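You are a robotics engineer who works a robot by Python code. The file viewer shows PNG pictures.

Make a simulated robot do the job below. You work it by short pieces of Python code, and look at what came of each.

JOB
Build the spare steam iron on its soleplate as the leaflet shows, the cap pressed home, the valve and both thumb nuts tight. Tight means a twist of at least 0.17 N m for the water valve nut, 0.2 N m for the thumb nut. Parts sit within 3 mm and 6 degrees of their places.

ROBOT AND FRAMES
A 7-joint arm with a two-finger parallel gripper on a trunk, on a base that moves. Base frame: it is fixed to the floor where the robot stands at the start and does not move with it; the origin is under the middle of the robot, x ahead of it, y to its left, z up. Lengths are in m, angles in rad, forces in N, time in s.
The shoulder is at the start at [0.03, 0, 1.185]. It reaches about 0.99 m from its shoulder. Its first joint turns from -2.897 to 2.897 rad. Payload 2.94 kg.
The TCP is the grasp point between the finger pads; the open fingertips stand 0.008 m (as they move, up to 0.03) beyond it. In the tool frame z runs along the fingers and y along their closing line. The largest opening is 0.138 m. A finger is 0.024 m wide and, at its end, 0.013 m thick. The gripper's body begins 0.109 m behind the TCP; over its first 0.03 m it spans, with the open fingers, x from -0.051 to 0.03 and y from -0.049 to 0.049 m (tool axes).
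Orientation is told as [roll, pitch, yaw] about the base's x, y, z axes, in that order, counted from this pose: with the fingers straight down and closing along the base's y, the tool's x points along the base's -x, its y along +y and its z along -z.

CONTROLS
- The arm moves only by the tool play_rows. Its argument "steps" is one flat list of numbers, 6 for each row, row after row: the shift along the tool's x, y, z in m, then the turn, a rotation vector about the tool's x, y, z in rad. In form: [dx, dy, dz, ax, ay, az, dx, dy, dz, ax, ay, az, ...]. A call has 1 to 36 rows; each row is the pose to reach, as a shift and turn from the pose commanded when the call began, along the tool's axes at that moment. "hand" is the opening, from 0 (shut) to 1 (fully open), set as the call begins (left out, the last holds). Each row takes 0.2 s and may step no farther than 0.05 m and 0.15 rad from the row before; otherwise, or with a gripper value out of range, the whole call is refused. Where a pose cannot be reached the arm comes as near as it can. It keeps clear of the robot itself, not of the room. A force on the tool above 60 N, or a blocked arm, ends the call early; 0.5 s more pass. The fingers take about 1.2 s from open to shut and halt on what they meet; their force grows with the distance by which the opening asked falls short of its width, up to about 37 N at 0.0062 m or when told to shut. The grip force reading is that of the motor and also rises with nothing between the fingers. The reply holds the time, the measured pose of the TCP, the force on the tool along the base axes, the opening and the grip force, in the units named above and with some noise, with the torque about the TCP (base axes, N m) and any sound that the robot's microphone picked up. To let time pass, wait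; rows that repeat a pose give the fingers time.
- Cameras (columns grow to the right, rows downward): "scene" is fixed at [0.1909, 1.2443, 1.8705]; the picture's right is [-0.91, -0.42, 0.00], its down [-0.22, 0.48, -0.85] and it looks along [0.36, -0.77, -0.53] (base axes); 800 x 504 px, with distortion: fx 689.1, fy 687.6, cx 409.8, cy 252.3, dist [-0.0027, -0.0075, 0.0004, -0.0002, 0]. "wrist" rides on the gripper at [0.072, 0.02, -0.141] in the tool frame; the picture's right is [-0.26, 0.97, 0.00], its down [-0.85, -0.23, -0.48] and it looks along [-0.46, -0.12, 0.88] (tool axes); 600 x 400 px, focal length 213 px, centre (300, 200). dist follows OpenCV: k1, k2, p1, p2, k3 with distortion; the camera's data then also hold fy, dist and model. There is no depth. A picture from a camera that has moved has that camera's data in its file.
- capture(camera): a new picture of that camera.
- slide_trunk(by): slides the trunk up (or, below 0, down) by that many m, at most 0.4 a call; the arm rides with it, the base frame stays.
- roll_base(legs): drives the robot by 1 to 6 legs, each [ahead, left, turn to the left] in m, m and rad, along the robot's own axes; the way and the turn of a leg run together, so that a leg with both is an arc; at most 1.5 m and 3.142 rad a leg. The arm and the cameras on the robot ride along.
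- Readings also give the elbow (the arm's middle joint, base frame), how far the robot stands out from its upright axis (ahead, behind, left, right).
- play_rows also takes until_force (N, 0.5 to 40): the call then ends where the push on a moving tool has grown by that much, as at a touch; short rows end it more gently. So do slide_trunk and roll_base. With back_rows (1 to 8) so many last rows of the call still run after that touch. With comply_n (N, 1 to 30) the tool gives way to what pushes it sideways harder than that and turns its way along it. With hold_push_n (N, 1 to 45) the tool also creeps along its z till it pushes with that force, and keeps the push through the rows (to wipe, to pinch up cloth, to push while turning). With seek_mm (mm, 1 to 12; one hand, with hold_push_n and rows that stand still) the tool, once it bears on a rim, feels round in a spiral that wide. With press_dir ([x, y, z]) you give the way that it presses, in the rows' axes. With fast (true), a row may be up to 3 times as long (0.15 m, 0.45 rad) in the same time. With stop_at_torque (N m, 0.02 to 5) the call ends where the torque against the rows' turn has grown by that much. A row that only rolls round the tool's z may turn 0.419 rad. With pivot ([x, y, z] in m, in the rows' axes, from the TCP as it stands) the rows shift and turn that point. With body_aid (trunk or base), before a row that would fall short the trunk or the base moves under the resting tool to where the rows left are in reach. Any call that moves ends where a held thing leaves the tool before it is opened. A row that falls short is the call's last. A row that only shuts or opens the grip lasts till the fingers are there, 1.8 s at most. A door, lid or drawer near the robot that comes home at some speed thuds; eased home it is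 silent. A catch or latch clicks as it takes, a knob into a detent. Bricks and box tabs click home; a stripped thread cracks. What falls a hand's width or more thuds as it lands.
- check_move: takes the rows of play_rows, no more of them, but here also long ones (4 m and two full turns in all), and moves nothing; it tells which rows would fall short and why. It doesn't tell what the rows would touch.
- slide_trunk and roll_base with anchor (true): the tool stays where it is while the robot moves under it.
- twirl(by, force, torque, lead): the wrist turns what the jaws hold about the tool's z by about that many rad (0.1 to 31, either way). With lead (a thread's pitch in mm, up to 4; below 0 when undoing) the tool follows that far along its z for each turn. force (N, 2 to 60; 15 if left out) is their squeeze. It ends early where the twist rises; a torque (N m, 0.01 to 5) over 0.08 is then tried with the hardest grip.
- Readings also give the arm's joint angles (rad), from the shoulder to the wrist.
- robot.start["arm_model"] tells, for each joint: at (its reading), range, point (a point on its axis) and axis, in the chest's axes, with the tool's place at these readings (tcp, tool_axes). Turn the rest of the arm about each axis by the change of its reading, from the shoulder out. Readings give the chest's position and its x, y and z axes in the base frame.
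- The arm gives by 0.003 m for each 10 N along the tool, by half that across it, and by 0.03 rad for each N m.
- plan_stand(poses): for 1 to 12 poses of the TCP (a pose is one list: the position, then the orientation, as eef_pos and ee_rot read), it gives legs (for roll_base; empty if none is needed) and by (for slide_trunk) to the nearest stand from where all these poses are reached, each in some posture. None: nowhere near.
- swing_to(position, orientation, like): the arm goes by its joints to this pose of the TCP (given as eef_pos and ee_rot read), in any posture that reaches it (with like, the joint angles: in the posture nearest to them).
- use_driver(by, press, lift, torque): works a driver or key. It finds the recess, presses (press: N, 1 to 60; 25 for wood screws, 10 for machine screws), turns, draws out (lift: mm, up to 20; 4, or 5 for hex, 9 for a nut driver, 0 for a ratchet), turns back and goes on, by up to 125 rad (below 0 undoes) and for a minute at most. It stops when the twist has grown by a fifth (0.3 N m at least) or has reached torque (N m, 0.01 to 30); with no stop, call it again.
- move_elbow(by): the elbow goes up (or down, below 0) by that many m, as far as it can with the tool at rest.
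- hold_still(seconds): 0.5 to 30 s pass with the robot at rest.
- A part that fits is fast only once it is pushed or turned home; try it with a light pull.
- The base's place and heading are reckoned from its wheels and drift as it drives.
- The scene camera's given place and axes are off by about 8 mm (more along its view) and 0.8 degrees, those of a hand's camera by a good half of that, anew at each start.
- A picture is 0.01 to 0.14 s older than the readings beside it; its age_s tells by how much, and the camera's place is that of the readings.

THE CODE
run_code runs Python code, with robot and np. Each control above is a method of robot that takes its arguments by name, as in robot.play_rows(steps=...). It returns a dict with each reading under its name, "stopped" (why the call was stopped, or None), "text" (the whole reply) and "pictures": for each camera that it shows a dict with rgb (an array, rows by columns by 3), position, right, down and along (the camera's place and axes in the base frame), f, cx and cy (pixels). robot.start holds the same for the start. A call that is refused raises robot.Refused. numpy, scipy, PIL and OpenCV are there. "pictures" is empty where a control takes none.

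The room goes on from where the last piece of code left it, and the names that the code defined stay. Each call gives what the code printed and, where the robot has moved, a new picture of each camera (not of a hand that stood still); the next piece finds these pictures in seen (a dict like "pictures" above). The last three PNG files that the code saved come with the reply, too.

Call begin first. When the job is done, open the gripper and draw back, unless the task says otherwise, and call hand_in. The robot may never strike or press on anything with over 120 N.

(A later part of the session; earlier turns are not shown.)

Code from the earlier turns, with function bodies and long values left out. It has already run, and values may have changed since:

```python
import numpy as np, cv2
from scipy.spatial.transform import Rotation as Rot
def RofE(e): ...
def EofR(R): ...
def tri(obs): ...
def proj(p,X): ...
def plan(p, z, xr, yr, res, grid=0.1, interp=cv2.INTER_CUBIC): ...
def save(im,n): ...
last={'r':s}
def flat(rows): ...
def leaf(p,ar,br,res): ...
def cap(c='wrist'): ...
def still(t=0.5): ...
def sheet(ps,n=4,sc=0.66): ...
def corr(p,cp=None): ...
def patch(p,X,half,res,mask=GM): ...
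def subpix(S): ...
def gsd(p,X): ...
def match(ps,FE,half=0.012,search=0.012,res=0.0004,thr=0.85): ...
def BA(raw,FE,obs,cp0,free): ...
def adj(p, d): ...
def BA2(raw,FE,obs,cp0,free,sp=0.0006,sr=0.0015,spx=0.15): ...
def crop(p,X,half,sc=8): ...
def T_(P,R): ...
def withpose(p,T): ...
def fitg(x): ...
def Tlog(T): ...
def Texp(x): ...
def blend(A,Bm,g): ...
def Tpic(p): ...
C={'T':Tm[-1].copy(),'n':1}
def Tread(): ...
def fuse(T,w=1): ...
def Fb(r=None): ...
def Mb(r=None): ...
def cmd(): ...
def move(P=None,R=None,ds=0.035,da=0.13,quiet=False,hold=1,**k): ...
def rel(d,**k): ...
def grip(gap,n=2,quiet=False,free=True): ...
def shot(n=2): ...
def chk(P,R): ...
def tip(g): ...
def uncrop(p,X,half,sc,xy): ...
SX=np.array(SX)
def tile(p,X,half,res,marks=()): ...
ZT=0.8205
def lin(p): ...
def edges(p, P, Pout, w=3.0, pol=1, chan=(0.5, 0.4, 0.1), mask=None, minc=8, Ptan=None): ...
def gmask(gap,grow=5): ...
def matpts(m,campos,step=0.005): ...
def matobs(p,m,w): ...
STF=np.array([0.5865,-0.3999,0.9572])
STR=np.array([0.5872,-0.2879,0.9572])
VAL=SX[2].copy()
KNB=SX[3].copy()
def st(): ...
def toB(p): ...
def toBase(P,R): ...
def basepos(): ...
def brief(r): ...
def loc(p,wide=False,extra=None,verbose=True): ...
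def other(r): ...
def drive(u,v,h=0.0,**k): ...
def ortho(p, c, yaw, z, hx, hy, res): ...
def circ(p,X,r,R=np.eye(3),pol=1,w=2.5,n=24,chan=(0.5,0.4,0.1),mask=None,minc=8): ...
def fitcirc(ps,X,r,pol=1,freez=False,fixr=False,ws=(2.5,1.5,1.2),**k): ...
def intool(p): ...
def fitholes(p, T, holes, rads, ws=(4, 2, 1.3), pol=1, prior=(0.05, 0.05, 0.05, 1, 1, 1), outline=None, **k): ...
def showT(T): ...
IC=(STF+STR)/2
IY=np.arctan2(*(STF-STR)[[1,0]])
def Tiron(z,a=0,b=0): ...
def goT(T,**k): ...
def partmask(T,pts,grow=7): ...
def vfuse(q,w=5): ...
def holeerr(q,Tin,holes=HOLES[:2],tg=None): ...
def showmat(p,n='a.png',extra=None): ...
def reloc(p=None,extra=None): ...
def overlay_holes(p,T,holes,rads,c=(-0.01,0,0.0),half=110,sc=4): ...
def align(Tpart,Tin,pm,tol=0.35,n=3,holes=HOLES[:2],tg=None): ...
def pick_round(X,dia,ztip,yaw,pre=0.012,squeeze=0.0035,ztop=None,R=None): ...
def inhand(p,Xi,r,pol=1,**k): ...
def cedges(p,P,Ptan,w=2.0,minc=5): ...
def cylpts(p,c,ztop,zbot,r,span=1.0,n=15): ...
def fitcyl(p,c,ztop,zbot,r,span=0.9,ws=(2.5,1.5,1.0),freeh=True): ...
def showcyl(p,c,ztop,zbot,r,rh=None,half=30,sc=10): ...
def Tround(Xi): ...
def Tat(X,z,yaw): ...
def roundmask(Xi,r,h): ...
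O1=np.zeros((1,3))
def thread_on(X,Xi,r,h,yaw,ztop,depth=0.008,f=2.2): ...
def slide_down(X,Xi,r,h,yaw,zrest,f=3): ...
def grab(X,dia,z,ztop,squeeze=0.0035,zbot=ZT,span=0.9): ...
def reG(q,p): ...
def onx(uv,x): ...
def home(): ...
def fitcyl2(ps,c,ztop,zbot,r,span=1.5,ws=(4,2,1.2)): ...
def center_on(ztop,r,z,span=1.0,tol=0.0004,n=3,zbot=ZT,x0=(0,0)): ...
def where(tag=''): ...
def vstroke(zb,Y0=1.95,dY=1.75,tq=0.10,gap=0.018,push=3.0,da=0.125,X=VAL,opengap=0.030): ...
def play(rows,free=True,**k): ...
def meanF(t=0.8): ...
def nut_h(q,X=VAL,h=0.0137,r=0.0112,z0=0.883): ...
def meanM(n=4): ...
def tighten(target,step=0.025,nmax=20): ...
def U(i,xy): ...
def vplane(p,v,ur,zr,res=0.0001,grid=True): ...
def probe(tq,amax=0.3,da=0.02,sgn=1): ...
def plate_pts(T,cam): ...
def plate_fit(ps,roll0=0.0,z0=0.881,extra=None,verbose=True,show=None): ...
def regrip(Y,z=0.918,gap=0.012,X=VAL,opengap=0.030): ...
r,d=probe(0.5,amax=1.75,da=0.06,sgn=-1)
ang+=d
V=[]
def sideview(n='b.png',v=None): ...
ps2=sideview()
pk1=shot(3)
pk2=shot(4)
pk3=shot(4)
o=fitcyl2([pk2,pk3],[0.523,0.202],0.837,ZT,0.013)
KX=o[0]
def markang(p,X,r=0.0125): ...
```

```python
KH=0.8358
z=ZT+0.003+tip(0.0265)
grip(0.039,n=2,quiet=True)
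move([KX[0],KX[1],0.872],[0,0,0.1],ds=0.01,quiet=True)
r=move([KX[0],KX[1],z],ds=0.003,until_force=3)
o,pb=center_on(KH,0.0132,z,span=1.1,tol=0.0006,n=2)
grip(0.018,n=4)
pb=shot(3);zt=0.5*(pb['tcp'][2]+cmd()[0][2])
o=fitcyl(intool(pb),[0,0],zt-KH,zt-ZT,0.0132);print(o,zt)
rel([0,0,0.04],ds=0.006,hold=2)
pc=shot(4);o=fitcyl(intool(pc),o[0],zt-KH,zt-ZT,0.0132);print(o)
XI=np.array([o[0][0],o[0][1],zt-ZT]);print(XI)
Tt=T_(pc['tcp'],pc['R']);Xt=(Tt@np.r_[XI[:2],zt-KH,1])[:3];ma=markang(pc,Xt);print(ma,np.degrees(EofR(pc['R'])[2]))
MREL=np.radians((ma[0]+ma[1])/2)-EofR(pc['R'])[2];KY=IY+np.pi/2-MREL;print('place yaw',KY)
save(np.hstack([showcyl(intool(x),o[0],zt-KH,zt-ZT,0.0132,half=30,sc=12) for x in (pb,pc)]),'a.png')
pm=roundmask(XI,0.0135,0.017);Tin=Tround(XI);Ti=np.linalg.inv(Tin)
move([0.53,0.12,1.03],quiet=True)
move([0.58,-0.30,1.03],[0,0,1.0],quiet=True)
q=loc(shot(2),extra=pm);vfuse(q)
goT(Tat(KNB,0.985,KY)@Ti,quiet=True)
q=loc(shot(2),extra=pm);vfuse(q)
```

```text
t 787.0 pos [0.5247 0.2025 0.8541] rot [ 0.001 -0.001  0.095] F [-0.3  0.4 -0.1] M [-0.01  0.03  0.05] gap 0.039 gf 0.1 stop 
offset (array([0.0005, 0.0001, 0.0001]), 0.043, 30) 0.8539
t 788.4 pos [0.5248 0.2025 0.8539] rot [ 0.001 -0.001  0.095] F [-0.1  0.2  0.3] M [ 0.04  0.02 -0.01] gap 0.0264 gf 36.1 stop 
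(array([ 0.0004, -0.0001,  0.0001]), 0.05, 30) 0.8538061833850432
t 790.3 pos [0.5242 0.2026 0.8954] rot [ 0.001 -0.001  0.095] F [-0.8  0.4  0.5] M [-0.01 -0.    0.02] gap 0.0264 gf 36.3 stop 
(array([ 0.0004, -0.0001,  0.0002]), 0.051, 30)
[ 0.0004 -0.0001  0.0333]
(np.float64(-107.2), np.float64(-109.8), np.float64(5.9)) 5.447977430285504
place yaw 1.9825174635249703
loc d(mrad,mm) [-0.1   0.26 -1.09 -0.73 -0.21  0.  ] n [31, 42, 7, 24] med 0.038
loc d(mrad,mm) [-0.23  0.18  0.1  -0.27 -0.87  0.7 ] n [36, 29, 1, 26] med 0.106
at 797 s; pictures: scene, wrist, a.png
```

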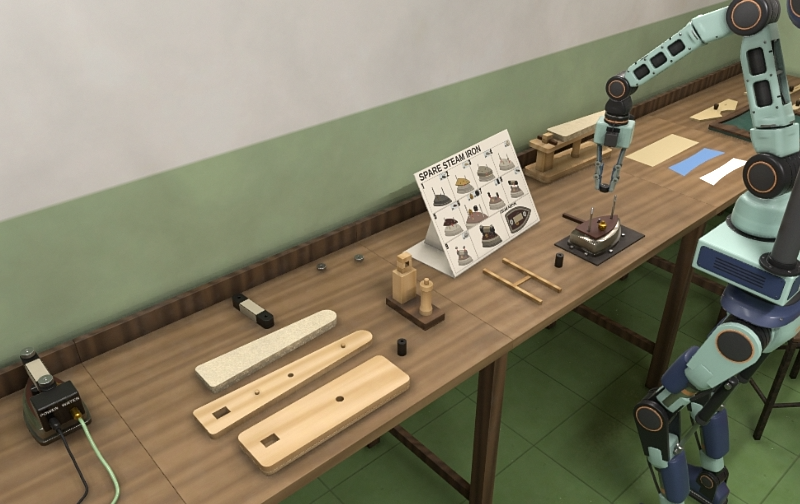

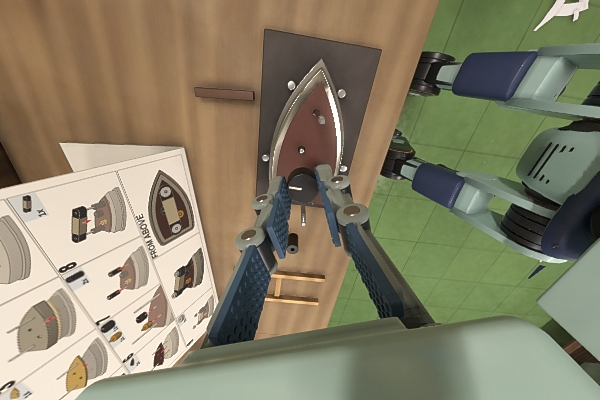

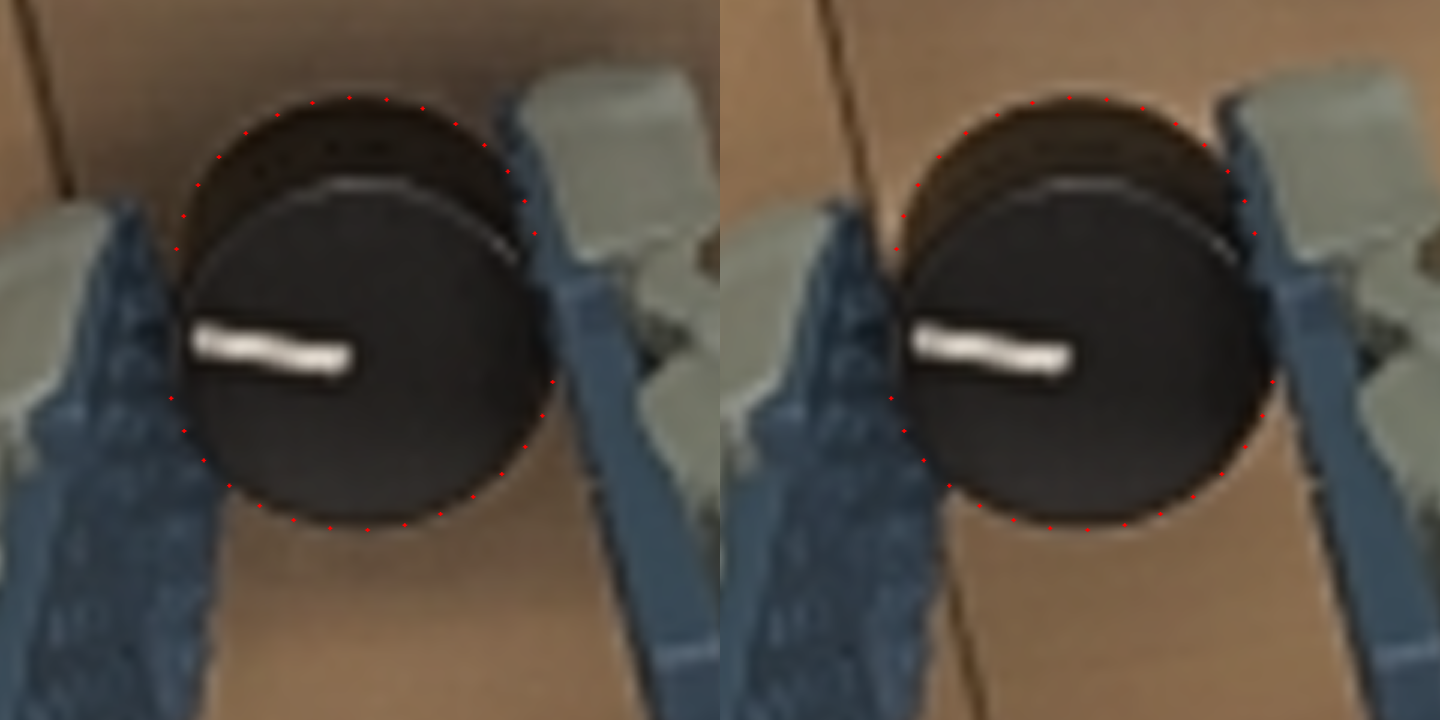

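```python
r=goT(Tat(KNB,0.8945,KY)@Ti,ds=0.004,until_force=3)
q=align(Tat(KNB,0.8945,KY),Tin,pm,holes=O1,tol=0.3,n=4)
save(np.hstack([tile(q,X,0.012,0.0001,[(0,0,r_,(255,0,0))]) for X,r_ in((STF,.002),(SX[6],.005),(SX[11],.005),(SX[10],.005))]),'b.png')
r=goT(Tat(KNB,0.879,KY)@Ti,ds=0.0006,until_force=3,free=False)
p=shot(3);q=loc(p,extra=pm);print(holeerr(q,Tin,O1,[np.r_[KNB[:2],0.880]]))
save(crop(intool(p),XI,60,7),'a.png')
```

```text
t 802.1 pos [ 0.5983 -0.3528  0.9281] rot [ 0.001 -0.002  1.988] F [-0.2 -0.5  0.6] M [ 0.   -0.01  0.  ] gap 0.0264 gf 36.2 stop 
loc d(mrad,mm) [-0.08  0.08 -1.13 -0.68 -0.78  0.14] n [36, 29, 0, 26] med 0.078
   err [[0.67, -1.25, 0.23]]
loc d(mrad,mm) [ 0.    0.02 -1.38 -0.32 -0.6  -0.32] n [36, 29, 0, 25] med 0.087
   err [[-0.81, 0.15, -0.68]]
loc d(mrad,mm) [ 0.13  0.03 -0.78 -0.05  0.05  0.4 ] n [35, 29, 0, 26] med 0.09
   err [[0.63, 0.17, 0.29]]
loc d(mrad,mm) [-0.21 -0.07  0.23  0.26 -0.65  1.19] n [35, 30, 0, 26] med 0.073
   err [[0.48, 0.13, 0.34]]
  >> ['heard: snap']
t 809.4 pos [ 0.5986 -0.3514  0.916 ] rot [0.    0.    1.986] F [ 0.5 -2.   1.5] M [-0.06 -0.01  0.02] gap 0.0264 gf 35.7 stop stopped in row 23: the force on the tool changed by as much as was ask
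loc d(mrad,mm) [-0.    0.04 -0.2  -0.63 -0.75 -0.13] n [36, 28, 0, 23] med 0.086
[[ 0.16 -0.36  2.77]]
at 809 s; pictures: scene, wrist, b.png, a.png
```

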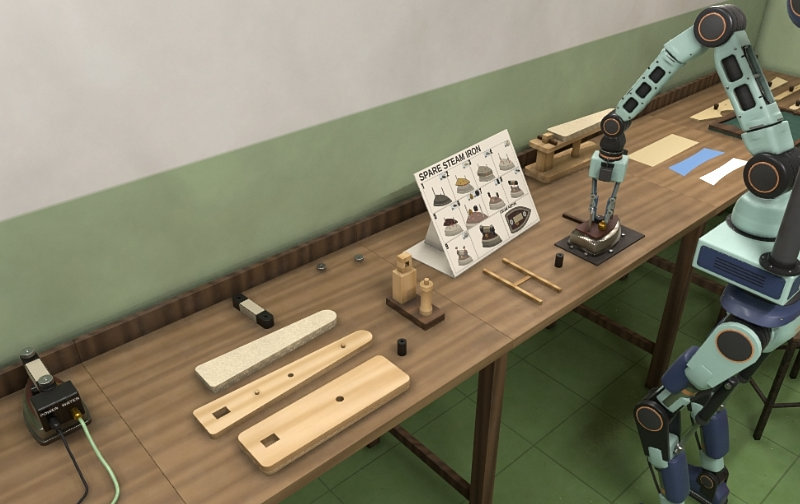

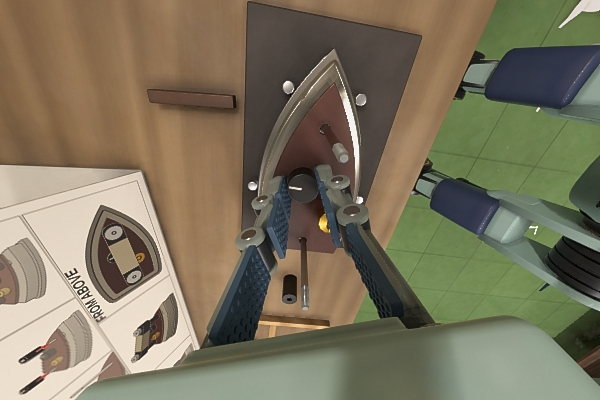

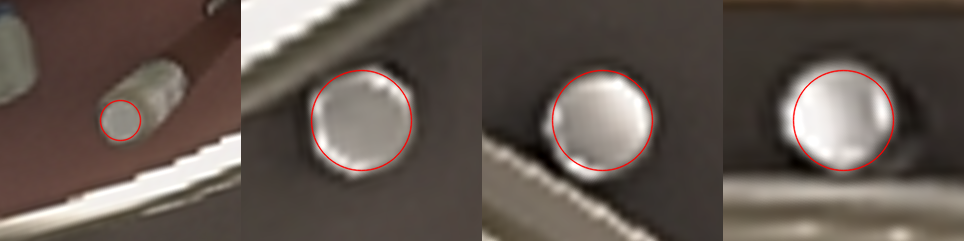

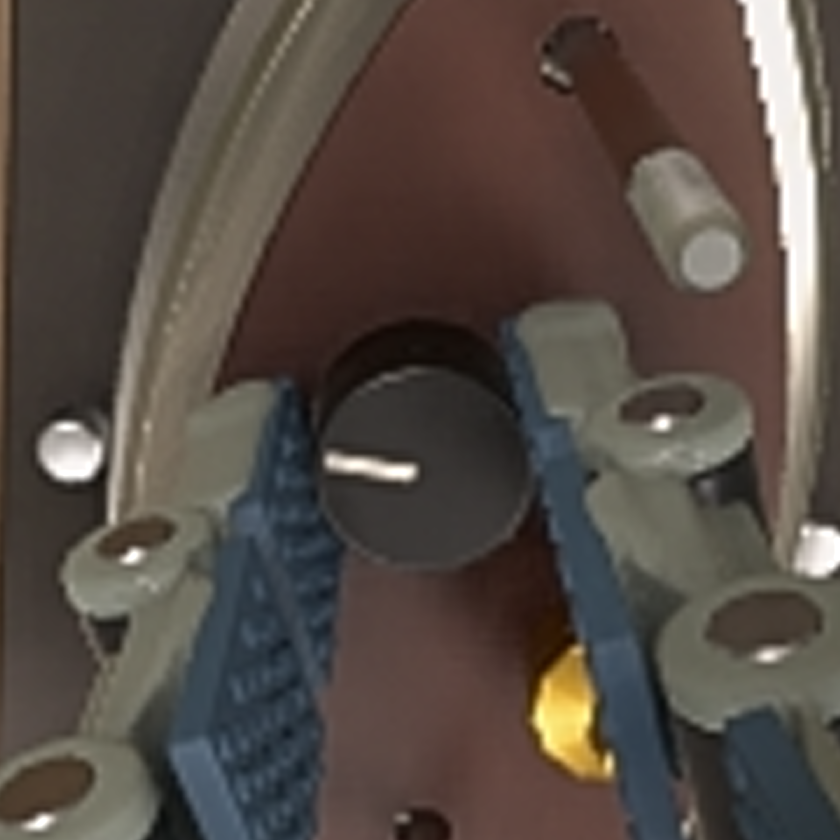

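```python
def capz(tag=''):
    p=shot(2);q=loc(p,extra=pm,verbose=False);e=holeerr(q,Tin,O1,[np.r_[KNB[:2],0.880]])[0]
    o=fitcyl(intool(p),XI,XI[2]-(KH-ZT),XI[2],0.0132,span=0.7)
    print(tag,'cap bottom vs plate',e,'in hand',(o[0]*1000).round(2),'F',Fb().round(1),'M',Mb().round(2));return p
for f in (6,12,20):
    r=play([np.zeros(6)]*8,hold_push_n=f);capz(f)
```

```text
6 cap bottom vs plate [ 0.15 -0.44  2.76] in hand [ 0.44 -0.15  0.05] F [ 1.3 -3.7  4.4] M [-0.05  0.09  0.  ]
12 cap bottom vs plate [ 0.19 -0.42  2.74] in hand [ 0.43 -0.14  0.07] F [ 0.2 -3.3  9.7] M [-0.04  0.12  0.04]
20 cap bottom vs plate [ 0.1  -0.44  2.8 ] in hand [ 0.39 -0.03  0.06] F [-1.2 -2.6 20.3] M [-0.05  0.14  0.01]
at 815 s; pictures: scene, wrist
```

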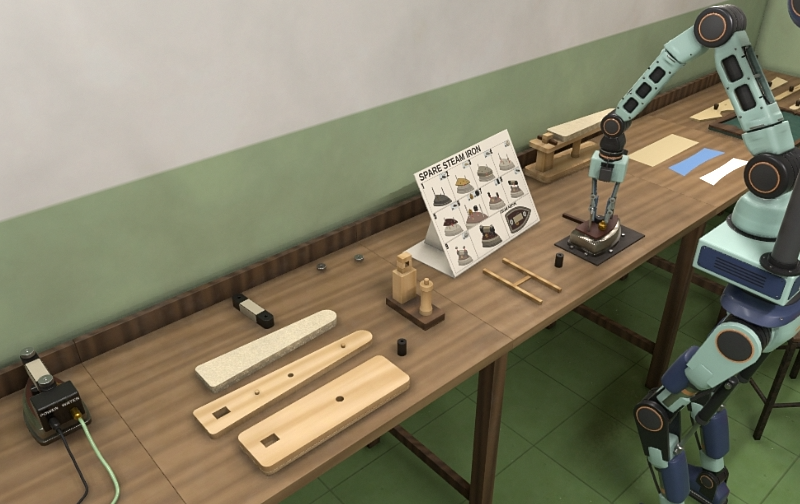

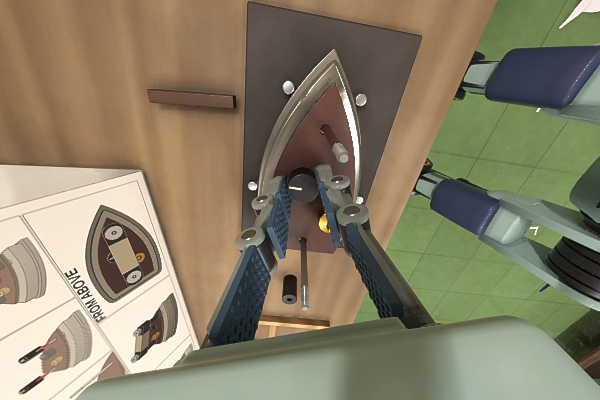

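```python
r=play([np.zeros(6)]*8,hold_push_n=32);capz(32)
r=play([np.zeros(6)]*10,hold_push_n=2);capz(2)
for i in range(6):
    play([np.r_[0,0,-0.0007,0,0,0]]*2,free=False);F=meanF(0.6);capz('pull %d %s'%(i,F.round(1)))
    if F[2]<-3.5: break
```

```text
32 cap bottom vs plate [ 0.36 -0.47  2.53] in hand [0.36 0.15 0.19] F [-1.7 -3.  31.6] M [-0.05  0.08 -0.02]
2 cap bottom vs plate [ 0.35 -0.44  2.53] in hand [0.41 0.18 0.25] F [ 1.7 -2.6  2.3] M [-0.01 -0.19  0.04]
pull 0 [ 1.6 -1.5  2. ] cap bottom vs plate [ 0.31 -0.38  2.56] in hand [0.43 0.34 0.27] F [ 1.2 -2.8  2.3] M [ 0.   -0.21  0.03]
pull 1 [ 1.9 -2.1 -0.2] cap bottom vs plate [ 0.28 -0.37  2.52] in hand [0.42 0.13 0.04] F [ 1.  -1.8  0.1] M [ 0.02 -0.21  0.03]
pull 2 [ 2.6 -1.8 -2.6] cap bottom vs plate [ 0.16 -0.32  2.55] in hand [0.45 0.16 0.11] F [ 2.3 -1.4 -2.9] M [ 0.03 -0.24  0.03]
pull 3 [ 2.1 -2.3 -2.2] cap bottom vs plate [ 0.2  -0.32  2.5 ] in hand [0.48 0.16 0.22] F [ 2.2 -1.6 -2.9] M [ 0.   -0.21  0.02]
pull 4 [ 2.4 -1.7 -4.9] cap bottom vs plate [ 0.1  -0.31  2.58] in hand [0.5  0.32 0.25] F [ 3.2 -1.7 -5.3] M [ 0.   -0.23  0.04]
at 825 s; pictures: scene, wrist
```

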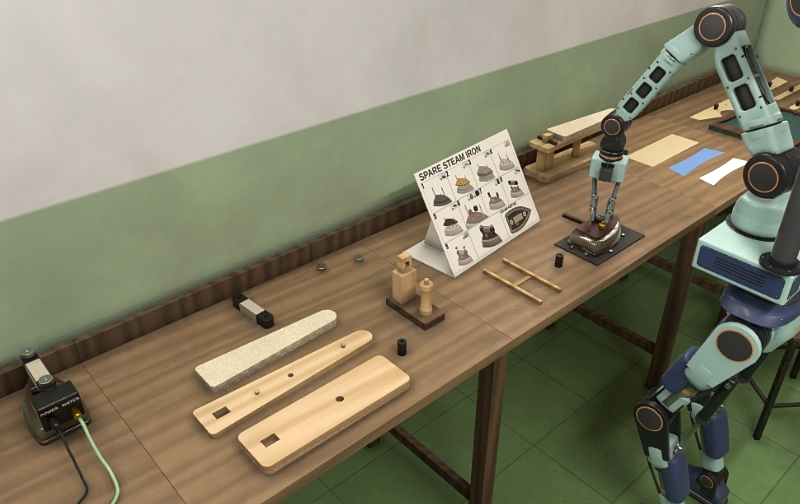

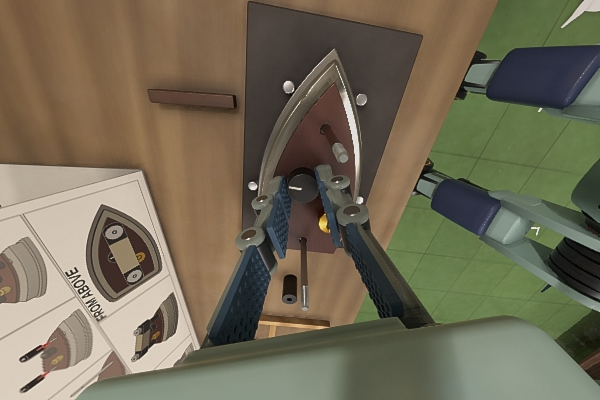

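```python
play([np.r_[0,0,0.002,0,0,0]]*2,free=False)
grip(0.035,n=3)
q=loc(shot(2),extra=pm,verbose=False);C['T']=T_(q['tcp'],q['R']);C['n']=4
move([KNB[0],KNB[1],1.0],ds=0.01,quiet=True)
grip(0.1382,n=1,quiet=True)
move([0.64,-0.35,1.0],[0,0,0],quiet=True,hold=2);q=loc(shot(4));vfuse(q)
print(markang(q,np.r_[KNB[:2],0.8985]),np.degrees(IY+np.pi/2))
save(ortho(q,IC,IY,0.8985,0.12,0.07,0.0003)[0],'a.png')
ps3=sideview('b.png',KNB[1])
```

```text
t 826.2 pos [ 0.5967 -0.3514  0.9151] rot [ 0.007 -0.004  1.986] F [-0.7  0.1  0.1] M [ 0.02 -0.   -0.01] gap 0.0353 gf 0.1 stop 
loc d(mrad,mm) [ 0.06  0.1  -1.15 -0.2   0.03 -0.25] n [44, 43, 25, 26] med 0.051
(np.float64(-0.9), np.float64(-2.9), np.float64(6.2)) -0.35809395932359184
at 848 s; pictures: scene, wrist, a.png, b.png
```

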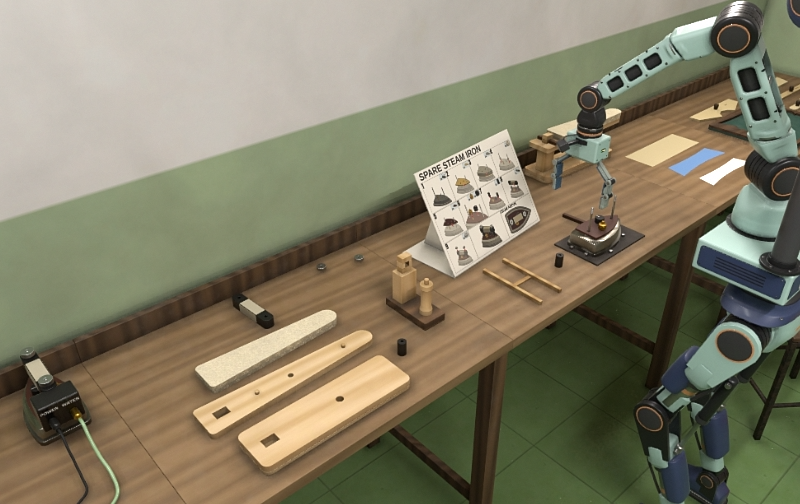

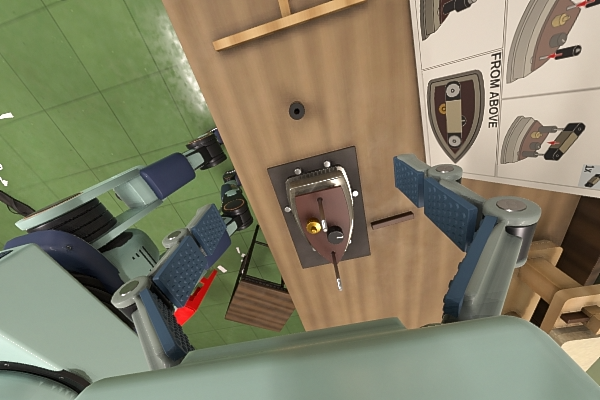

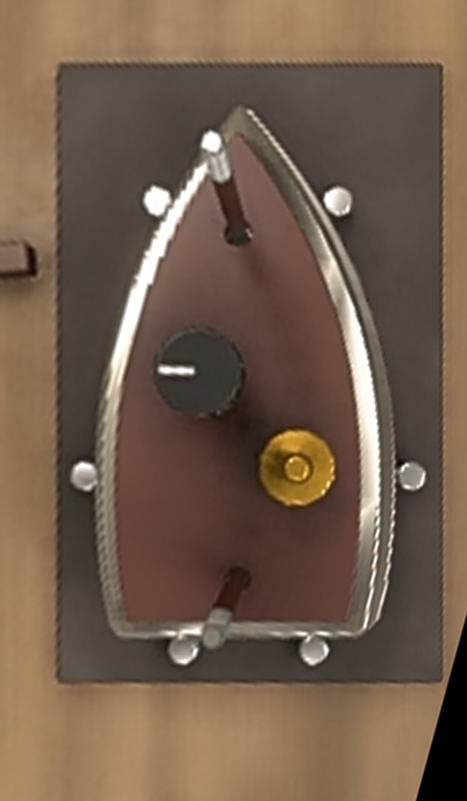

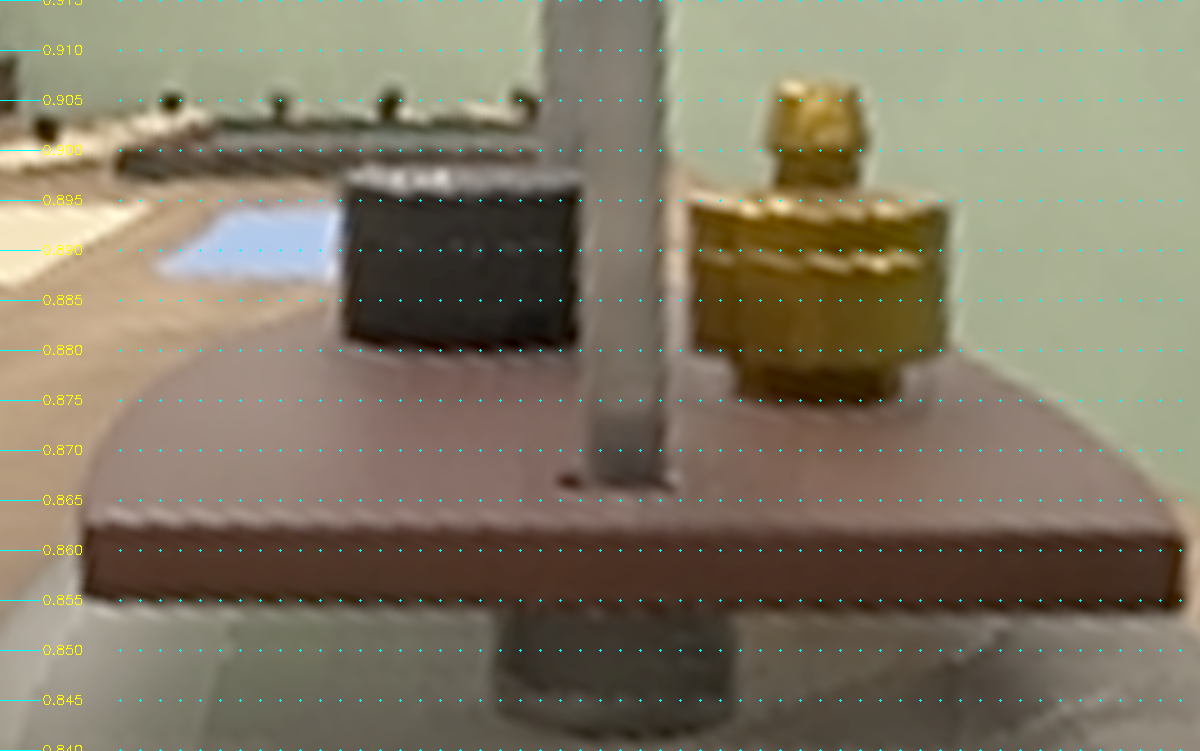

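```python
XI=np.array([0,0,0.032]);pm=roundmask(XI,0.012,0.026)
grip(0.029,n=1,quiet=True)
move([VAL[0],VAL[1],1.01],[0,0,1.75],quiet=True)
q=loc(shot(2),extra=pm);vfuse(q)
r=move([VAL[0],VAL[1],0.94],ds=0.006,until_force=3)
q=loc(shot(2),extra=pm);vfuse(q)
r=move([VAL[0],VAL[1],0.915],ds=0.003,until_force=3)
ang=0
def vs(tq,Y=2.03,amax=0.55):
    global ang
    regrip(Y,z=0.915,opengap=0.0285)
    r,d=probe(tq,amax=amax,da=0.025);ang+=d
    q=loc(shot(3),extra=pm,verbose=False)
    o=fitcirc([q],np.r_[KNB[:2],0.8975],0.0132,pol=1,chan=(1,0,-0.5),minc=4,ws=(2,1.3),fixr=True)
    print('ANGLE',round(ang,2),'cap',((o[0]-np.r_[KNB[:2],0.8975])*1000).round(2),end=' ');plate_fit([q],0.03,0.880)
    return r,q
for i in range(5):
    r,q=vs(0.09)
    if r['stopped']: break
sc_=cap('scene');save(np.hstack([crop(q,[0.58,-0.335,0.89],60,7),cv2.resize(sc_['rgb'][180:270,555:645],(840,840),interpolation=cv2.INTER_CUBIC)]),'a.png')
```

```text
>> ['out of reach, approached as far as the arm can: row 20 (row 20: joint 6, 7 at its end (1 is at the shoulder); short by 0.008 m and 0.175 rad)']
loc d(mrad,mm) [-0.25  0.23 -0.21 -0.88 -0.98  0.38] n [35, 32, 13, 9] med 0.043
t 855.9 pos [ 0.5688 -0.3083  0.9855] rot [ 0.003 -0.002  2.314] F [-1.5  0.3  0.7] M [-0.03 -0.03  0.  ] gap 0.0294 gf 0.1 stop stopped in row 7: the force on the tool changed by as much as was aske
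loc d(mrad,mm) [-0.13  0.19 -0.27 -0.22 -0.17  0.04] n [35, 28, 9, 9] med 0.042
t 857.7 pos [ 0.569  -0.3108  0.9732] rot [ 0.003 -0.002  2.314] F [ 0.1 -0.6 -0.5] M [-0.    0.03 -0.03] gap 0.0294 gf 0.0 stop stopped in row 6: the force on the tool changed by as much as was aske
  >> ['out of reach, approached as far as the arm can: row 1 (row 1: joint 7 at its end (1 is at the shoulder); short by 0.017 m and 0.087 rad)']
  >> ['out of reach, approached as far as the arm can: row 1 (row 1: joint 7 at its end (1 is at the shoulder); short by 0.017 m and 0.087 rad)']
  >> ['out of reach, approached as far as the arm can: row 3 (row 3: joint 7 at its end (1 is at the shoulder); short by 0.001 m and 0.07 rad)']
tq 0.09 turned -0.001 M [-0.02 -0.01 -0.04] F [ 0.7 -0.3 -0.4] gap 0.0123 
ANGLE -0.0 cap [-0.85  1.27  0.  ] plate shift mm [ 0.03  0.2  -0.79] rot deg [ 2.46  1.41 -0.16] med 0.17 73
  >> ['out of reach, approached as far as the arm can: row 1 (row 1: joint 7 at its end (1 is at the shoulder); short by 0.017 m and 0.087 rad)']
  >> ['out of reach, approached as far as the arm can: row 1 (row 1: joint 7 at its end (1 is at the shoulder); short by 0.016 m and 0.087 rad)']
  >> ['out of reach, approached as far as the arm can: row 3 (row 3: joint 7 at its end (1 is at the shoulder); short by 0.001 m and 0.07 rad)']
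tq 0.09 turned 0.006 M [0.01 0.   0.  ] F [-0.5  0.7 -0.1] gap 0.0121 
ANGLE 0.0 cap [ 0.66 -0.71 -0.  ] plate shift mm [ 0.31  0.2  -0.4 ] rot deg [ 3.25  2.2  -0.16] med 0.14 74
  >> ['out of reach, approached as far as the arm can: row 1 (row 1: joint 7 at its end (1 is at the shoulder); short by 0.016 m and 0.087 rad)']
  >> ['out of reach, approached as far as the arm can: row 1 (row 1: joint 7 at its end (1 is at the shoulder); short by 0.016 m and 0.087 rad)']
  >> ['out of reach, approached as far as the arm can: row 3 (row 3: joint 7 at its end (1 is at the shoulder); short by 0.002 m and 0.07 rad)']
tq 0.09 turned 0.001 M [-0.06 -0.05 -0.03] F [-0.4 -0.1 -0.1] gap 0.012 
ANGLE 0.01 cap [ 0.51 -0.67 -0.  ] plate shift mm [-0.33  0.22 -0.32] rot deg [ 3.28  0.59 -0.07] med 0.16 76
  >> ['out of reach, approached as far as the arm can: row 1 (row 1: joint 7 at its end (1 is at the shoulder); short by 0.015 m and 0.105 rad)']
  >> ['out of reach, approached as far as the arm can: row 1 (row 1: joint 7 at its end (1 is at the shoulder); short by 0.015 m and 0.105 rad)']
  >> ['out of reach, approached as far as the arm can: row 3 (row 3: joint 7 at its end (1 is at the shoulder); short by 0.001 m and 0.07 rad)']
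tq 0.09 turned 0.0 M [-0.   -0.02 -0.01] F [ 0.6 -0.2 -0.5] gap 0.0117 
ANGLE 0.01 cap [ 0.48 -0.76 -0.  ] plate shift mm [ 0.27  0.1  -0.64] rot deg [ 3.37  1.5  -0.15] med 0.16 75
  >> ['out of reach, approached as far as the arm can: row 1 (row 1: joint 7 at its end (1 is at the shoulder); short by 0.015 m and 0.105 rad)']
  >> ['out of reach, approached as far as the arm can: row 1 (row 1: joint 7 at its end (1 is at the shoulder); short by 0.015 m and 0.105 rad)']
  >> ['out of reach, approached as far as the arm can: row 3 (row 3: joint 7 at its end (1 is at the shoulder); short by 0.001 m and 0.07 rad)']
tq 0.09 turned 0.0 M [ 0.01 -0.01 -0.02] F [ 0.8 -0.2  0.2] gap 0.0114 
ANGLE 0.01 cap [ 0.38 -0.56  0.  ] plate shift mm [ 0.03  0.16 -0.36] rot deg [ 2.15  1.26 -0.12] med 0.14 72
at 876 s; pictures: scene, wrist, a.png
```

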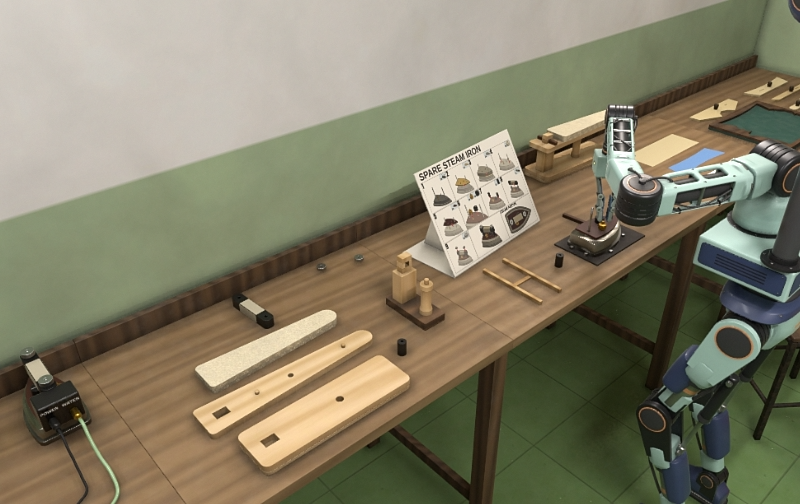

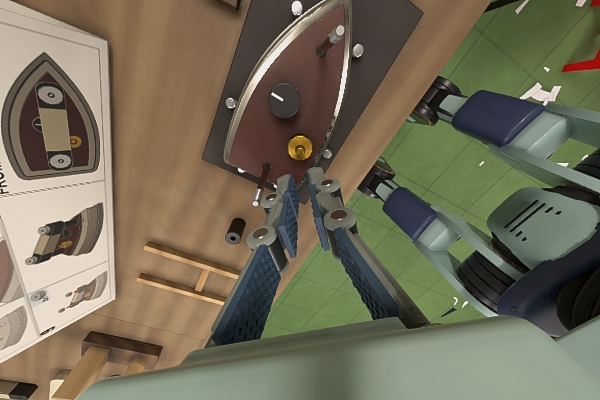

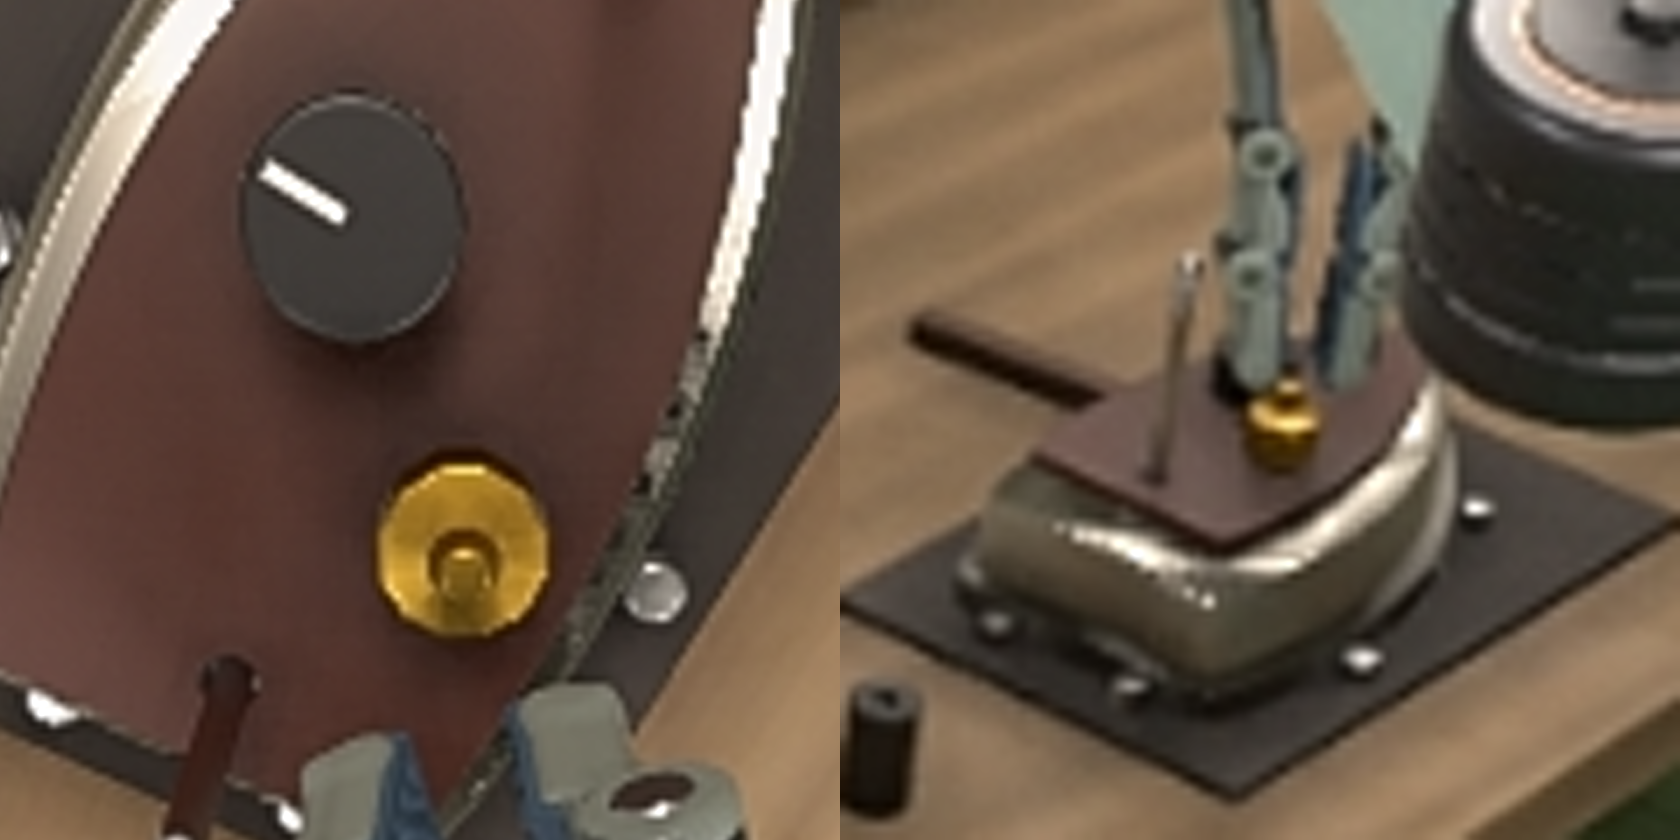

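```python
brief(last['r']);print(last['r']['joint angles'],last['r']['elbow'])
C['T']=Tread();C['n']=1
r=rel([-0.003,-0.003,0.07],ds=0.008,until_force=5)
print(last['r']['joint angles'])
move([0.57,-0.32,1.06],[0,0,-2.6]);move([0.57,-0.32,1.06],[0,0,-0.8])
other(robot.move_elbow(by=0.5))
_move=move
def move(P=None,R=None,**k):
    if R is not None:
        Rm=np.array(R);Rm=RofE(Rm) if Rm.shape==(3,) else Rm
        a=Rot.from_matrix(cmd()[1].T@Rm).as_rotvec()
        if abs(last['r']['joint angles'][6]+a[2])>3.15: raise Exception('wrist would wind up: q7 %.2f + %.2f'%(last['r']['joint angles'][6],a[2]))
    r=_move(P,R,**k)
    if 'short by' in r['text']: raise Exception('fell short')
    return r
```

```text
t 875.7 pos [ 0.5557 -0.3025  0.9538] rot [ 0.015 -0.017  2.318] F [ 0.8 -0.2  0.2] M [ 0.01 -0.01 -0.02] gap 0.0114 gf 0.0 stop 
[-1.216, 1.665, -1.707, 2.173, 1.555, 1.751, 3.012] [0.2911, -0.1689, 1.1683]
t 879.0 pos [ 0.5545 -0.3046  1.0234] rot [ 0.015 -0.025  2.32 ] F [0.1 0.2 0.3] M [ 0.01  0.01 -0.02] gap 0.0114 gf 0.1 stop 
[-1.206, 1.489, -1.82, 2.136, 1.346, 1.758, 3.004]
t 881.9 pos [ 0.5704 -0.3197  1.0585] rot [-0.002 -0.005 -2.593] F [ 0.2 -0.   0.8] M [0.02 0.01 0.  ] gap 0.0114 gf 0.0 stop 
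t 885.1 pos [ 0.5704 -0.3193  1.0589] rot [-0.002  0.    -0.794] F [-0.2 -0.2  0. ] M [-0.03  0.03 -0.02] gap 0.0114 gf 0.0 stop 
Traceback (most recent call last):
  File "code86", line 7, in <module>
    other(robot.move_elbow(by=0.5))
          ~~~~~~~~~~~~~~~~^^^^^^^^
Refused: 0.5 is not a number from -0.4 to 0.4
at 885 s; pictures: scene, wrist
```

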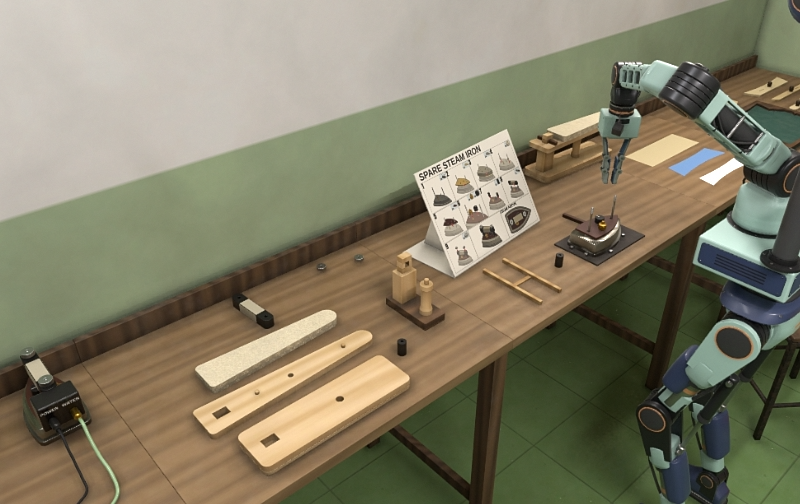

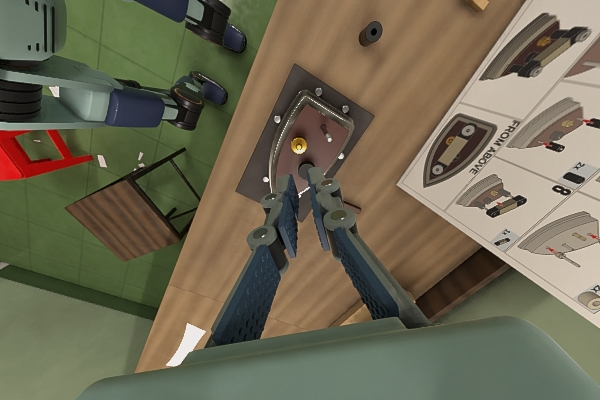

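```python
other(robot.move_elbow(by=0.4))
_move=move
def move(P=None,R=None,**k):
    if R is not None:
        Rm=np.array(R);Rm=RofE(Rm) if Rm.shape==(3,) else Rm
        a=Rot.from_matrix(cmd()[1].T@Rm).as_rotvec()
        if abs(last['r']['joint angles'][6]+a[2])>3.1: raise Exception('wrist would wind up: q7 %.2f + %.2f'%(last['r']['joint angles'][6],a[2]))
    r=_move(P,R,**k)
    if 'short by' in r['text']: raise Exception('fell short')
    return r
grip(0.1382,n=1,quiet=True)
V=[]
for P,e_ in [([0.585,-0.34,0.995],[0,0,0]),([0.59,-0.35,0.995],[0,0,1.2])]:
    move(P,e_,quiet=True,hold=2);q=loc(shot(3));vfuse(q);V.append(q)
save(np.vstack([np.hstack([tile(q,X,0.016,0.0001,[(0,0,r_,(255,0,0))]) for X,r_ in((STF,.0025),(STR,.0025),(np.r_[VAL[:2],0.897],.0113),(np.r_[KNB[:2],0.8975],.0132))]) for q in V]),'a.png')
grip(0.029,n=1,quiet=True)
move([VAL[0],VAL[1],1.01],[0,0,1.75],quiet=True)
q=loc(shot(2),extra=pm);vfuse(q)
r=move([VAL[0],VAL[1],0.94],ds=0.006,until_force=3)
if not r['stopped']:
    q=loc(shot(2),extra=pm);vfuse(q)
    r=move([VAL[0],VAL[1],0.915],ds=0.003,until_force=3)
print(last['r']['joint angles'])
```

```text
t 886.9 pos [ 0.5701 -0.32    1.0589] rot [-0.004 -0.001 -0.797] F [-0.8  1.   0.4] M [ 0.01  0.06 -0.02] gap 0.0114 gf 0.2 stop 
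base [ 0.1479 -0.3688  1.1965  0.0013] elbow [0.1416, -0.3838, 1.5358] q [-0.763, 0.281, -0.724, 2.082, 0.241, 0.862, 0.698] out [0.477, 0.283, 0.283, 0.283] trunk [-0.416, 0.037]
loc d(mrad,mm) [-0.22  0.33 -1.35 -0.16 -0.18 -0.52] n [44, 44, 26, 26] med 0.067
loc d(mrad,mm) [-0.09  0.08  0.42 -0.   -1.38  0.82] n [44, 44, 24, 26] med 0.036
loc d(mrad,mm) [-0.25 -0.11  0.11  0.07 -0.42  0.85] n [42, 33, 0, 16] med 0.066
t 898.5 pos [ 0.5683 -0.3229  0.94  ] rot [-0.001  0.001  1.749] F [0.2 0.4 0.1] M [0.02 0.01 0.03] gap 0.0288 gf 0.1 stop 
loc d(mrad,mm) [-0.12  0.04 -0.01 -0.1  -0.41 -0.31] n [41, 28, 7, 0] med 0.087
t 900.9 pos [ 0.569  -0.3239  0.916 ] rot [-0.003  0.001  1.749] F [ 0.3 -0.7  1.1] M [-0.03  0.01 -0.03] gap 0.0288 gf 0.1 stop 
[-0.164, 0.536, -0.058, 2.168, 0.068, 0.438, -1.696]
at 901 s; pictures: scene, wrist, a.png
```

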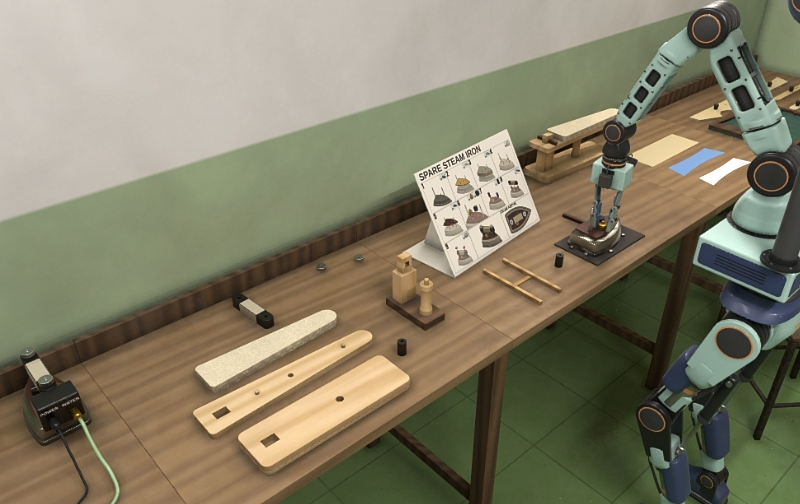

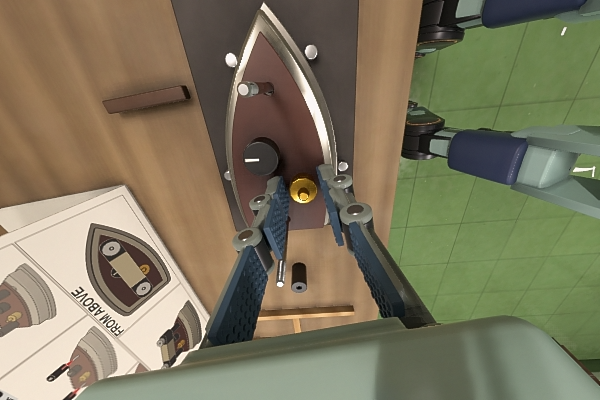

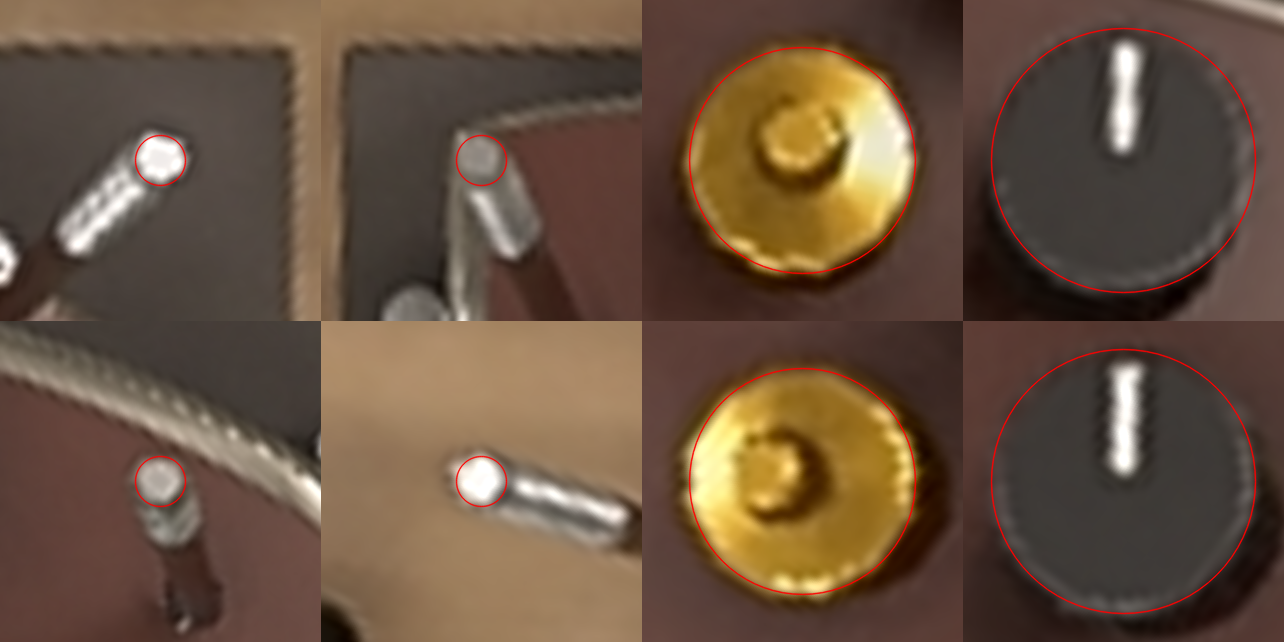

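```python
ang=0
for i in range(6):
    r,q=vs(0.09)
    if r['stopped']: break
sc_=cap('scene');save(np.hstack([crop(q,[0.58,-0.335,0.89],60,7),cv2.resize(sc_['rgb'][180:270,555:645],(840,840),interpolation=cv2.INTER_CUBIC)]),'a.png')
```

```text
tq 0.09 turned 0.543 M [0.   0.02 0.01] F [-0.5 -0.9 -0.4] gap 0.0228 
ANGLE 0.54 cap [-0.09 -0.54 -0.  ] plate shift mm [-0.56  0.05  0.06] rot deg [2.13 0.25 0.04] med 0.11 56
tq 0.09 turned 0.545 M [-0.    0.05  0.  ] F [-0.5  1.   1.1] gap 0.0228 
ANGLE 1.09 cap [-0.08 -0.57 -0.  ] plate shift mm [-0.22 -0.04 -0.11] rot deg [2.77 0.17 0.12] med 0.09 56
tq 0.09 turned 0.547 M [ 0.01 -0.05  0.03] F [0.3 0.3 0.4] gap 0.0226 
ANGLE 1.64 cap [ 0.03 -0.35 -0.  ] plate shift mm [ 0.33 -0.11 -0.01] rot deg [ 2.72 -0.08  0.24] med 0.11 57
tq 0.09 turned 0.541 M [-0.01 -0.03  0.05] F [ 0.7 -1.4  0.3] gap 0.0228 
ANGLE 2.18 cap [ 0.14 -0.25 -0.  ] plate shift mm [ 1.01 -0.03  0.31] rot deg [ 1.97 -0.03  0.3 ] med 0.11 57
tq 0.09 turned 0.546 M [-0.02  0.01  0.08] F [-0.7 -0.6 -0.1] gap 0.0229 
ANGLE 2.72 cap [-0.04 -0.23 -0.  ] plate shift mm [ 1.08 -0.09  0.27] rot deg [ 2.34 -0.06  0.23] med 0.09 56
tq 0.09 turned 0.301 M [ 0.02  0.01 -0.06] F [-0.5  0.9 -0.3] gap 0.0226 stopped in row 14: the torque grew by the amount a
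ANGLE 3.02 cap [ 0.06 -0.74 -0.  ] plate shift mm [ 1.58  0.01 -0.  ] rot deg [2.12 0.08 0.16] med 0.12 60
at 955 s; pictures: scene, wrist, a.png
```

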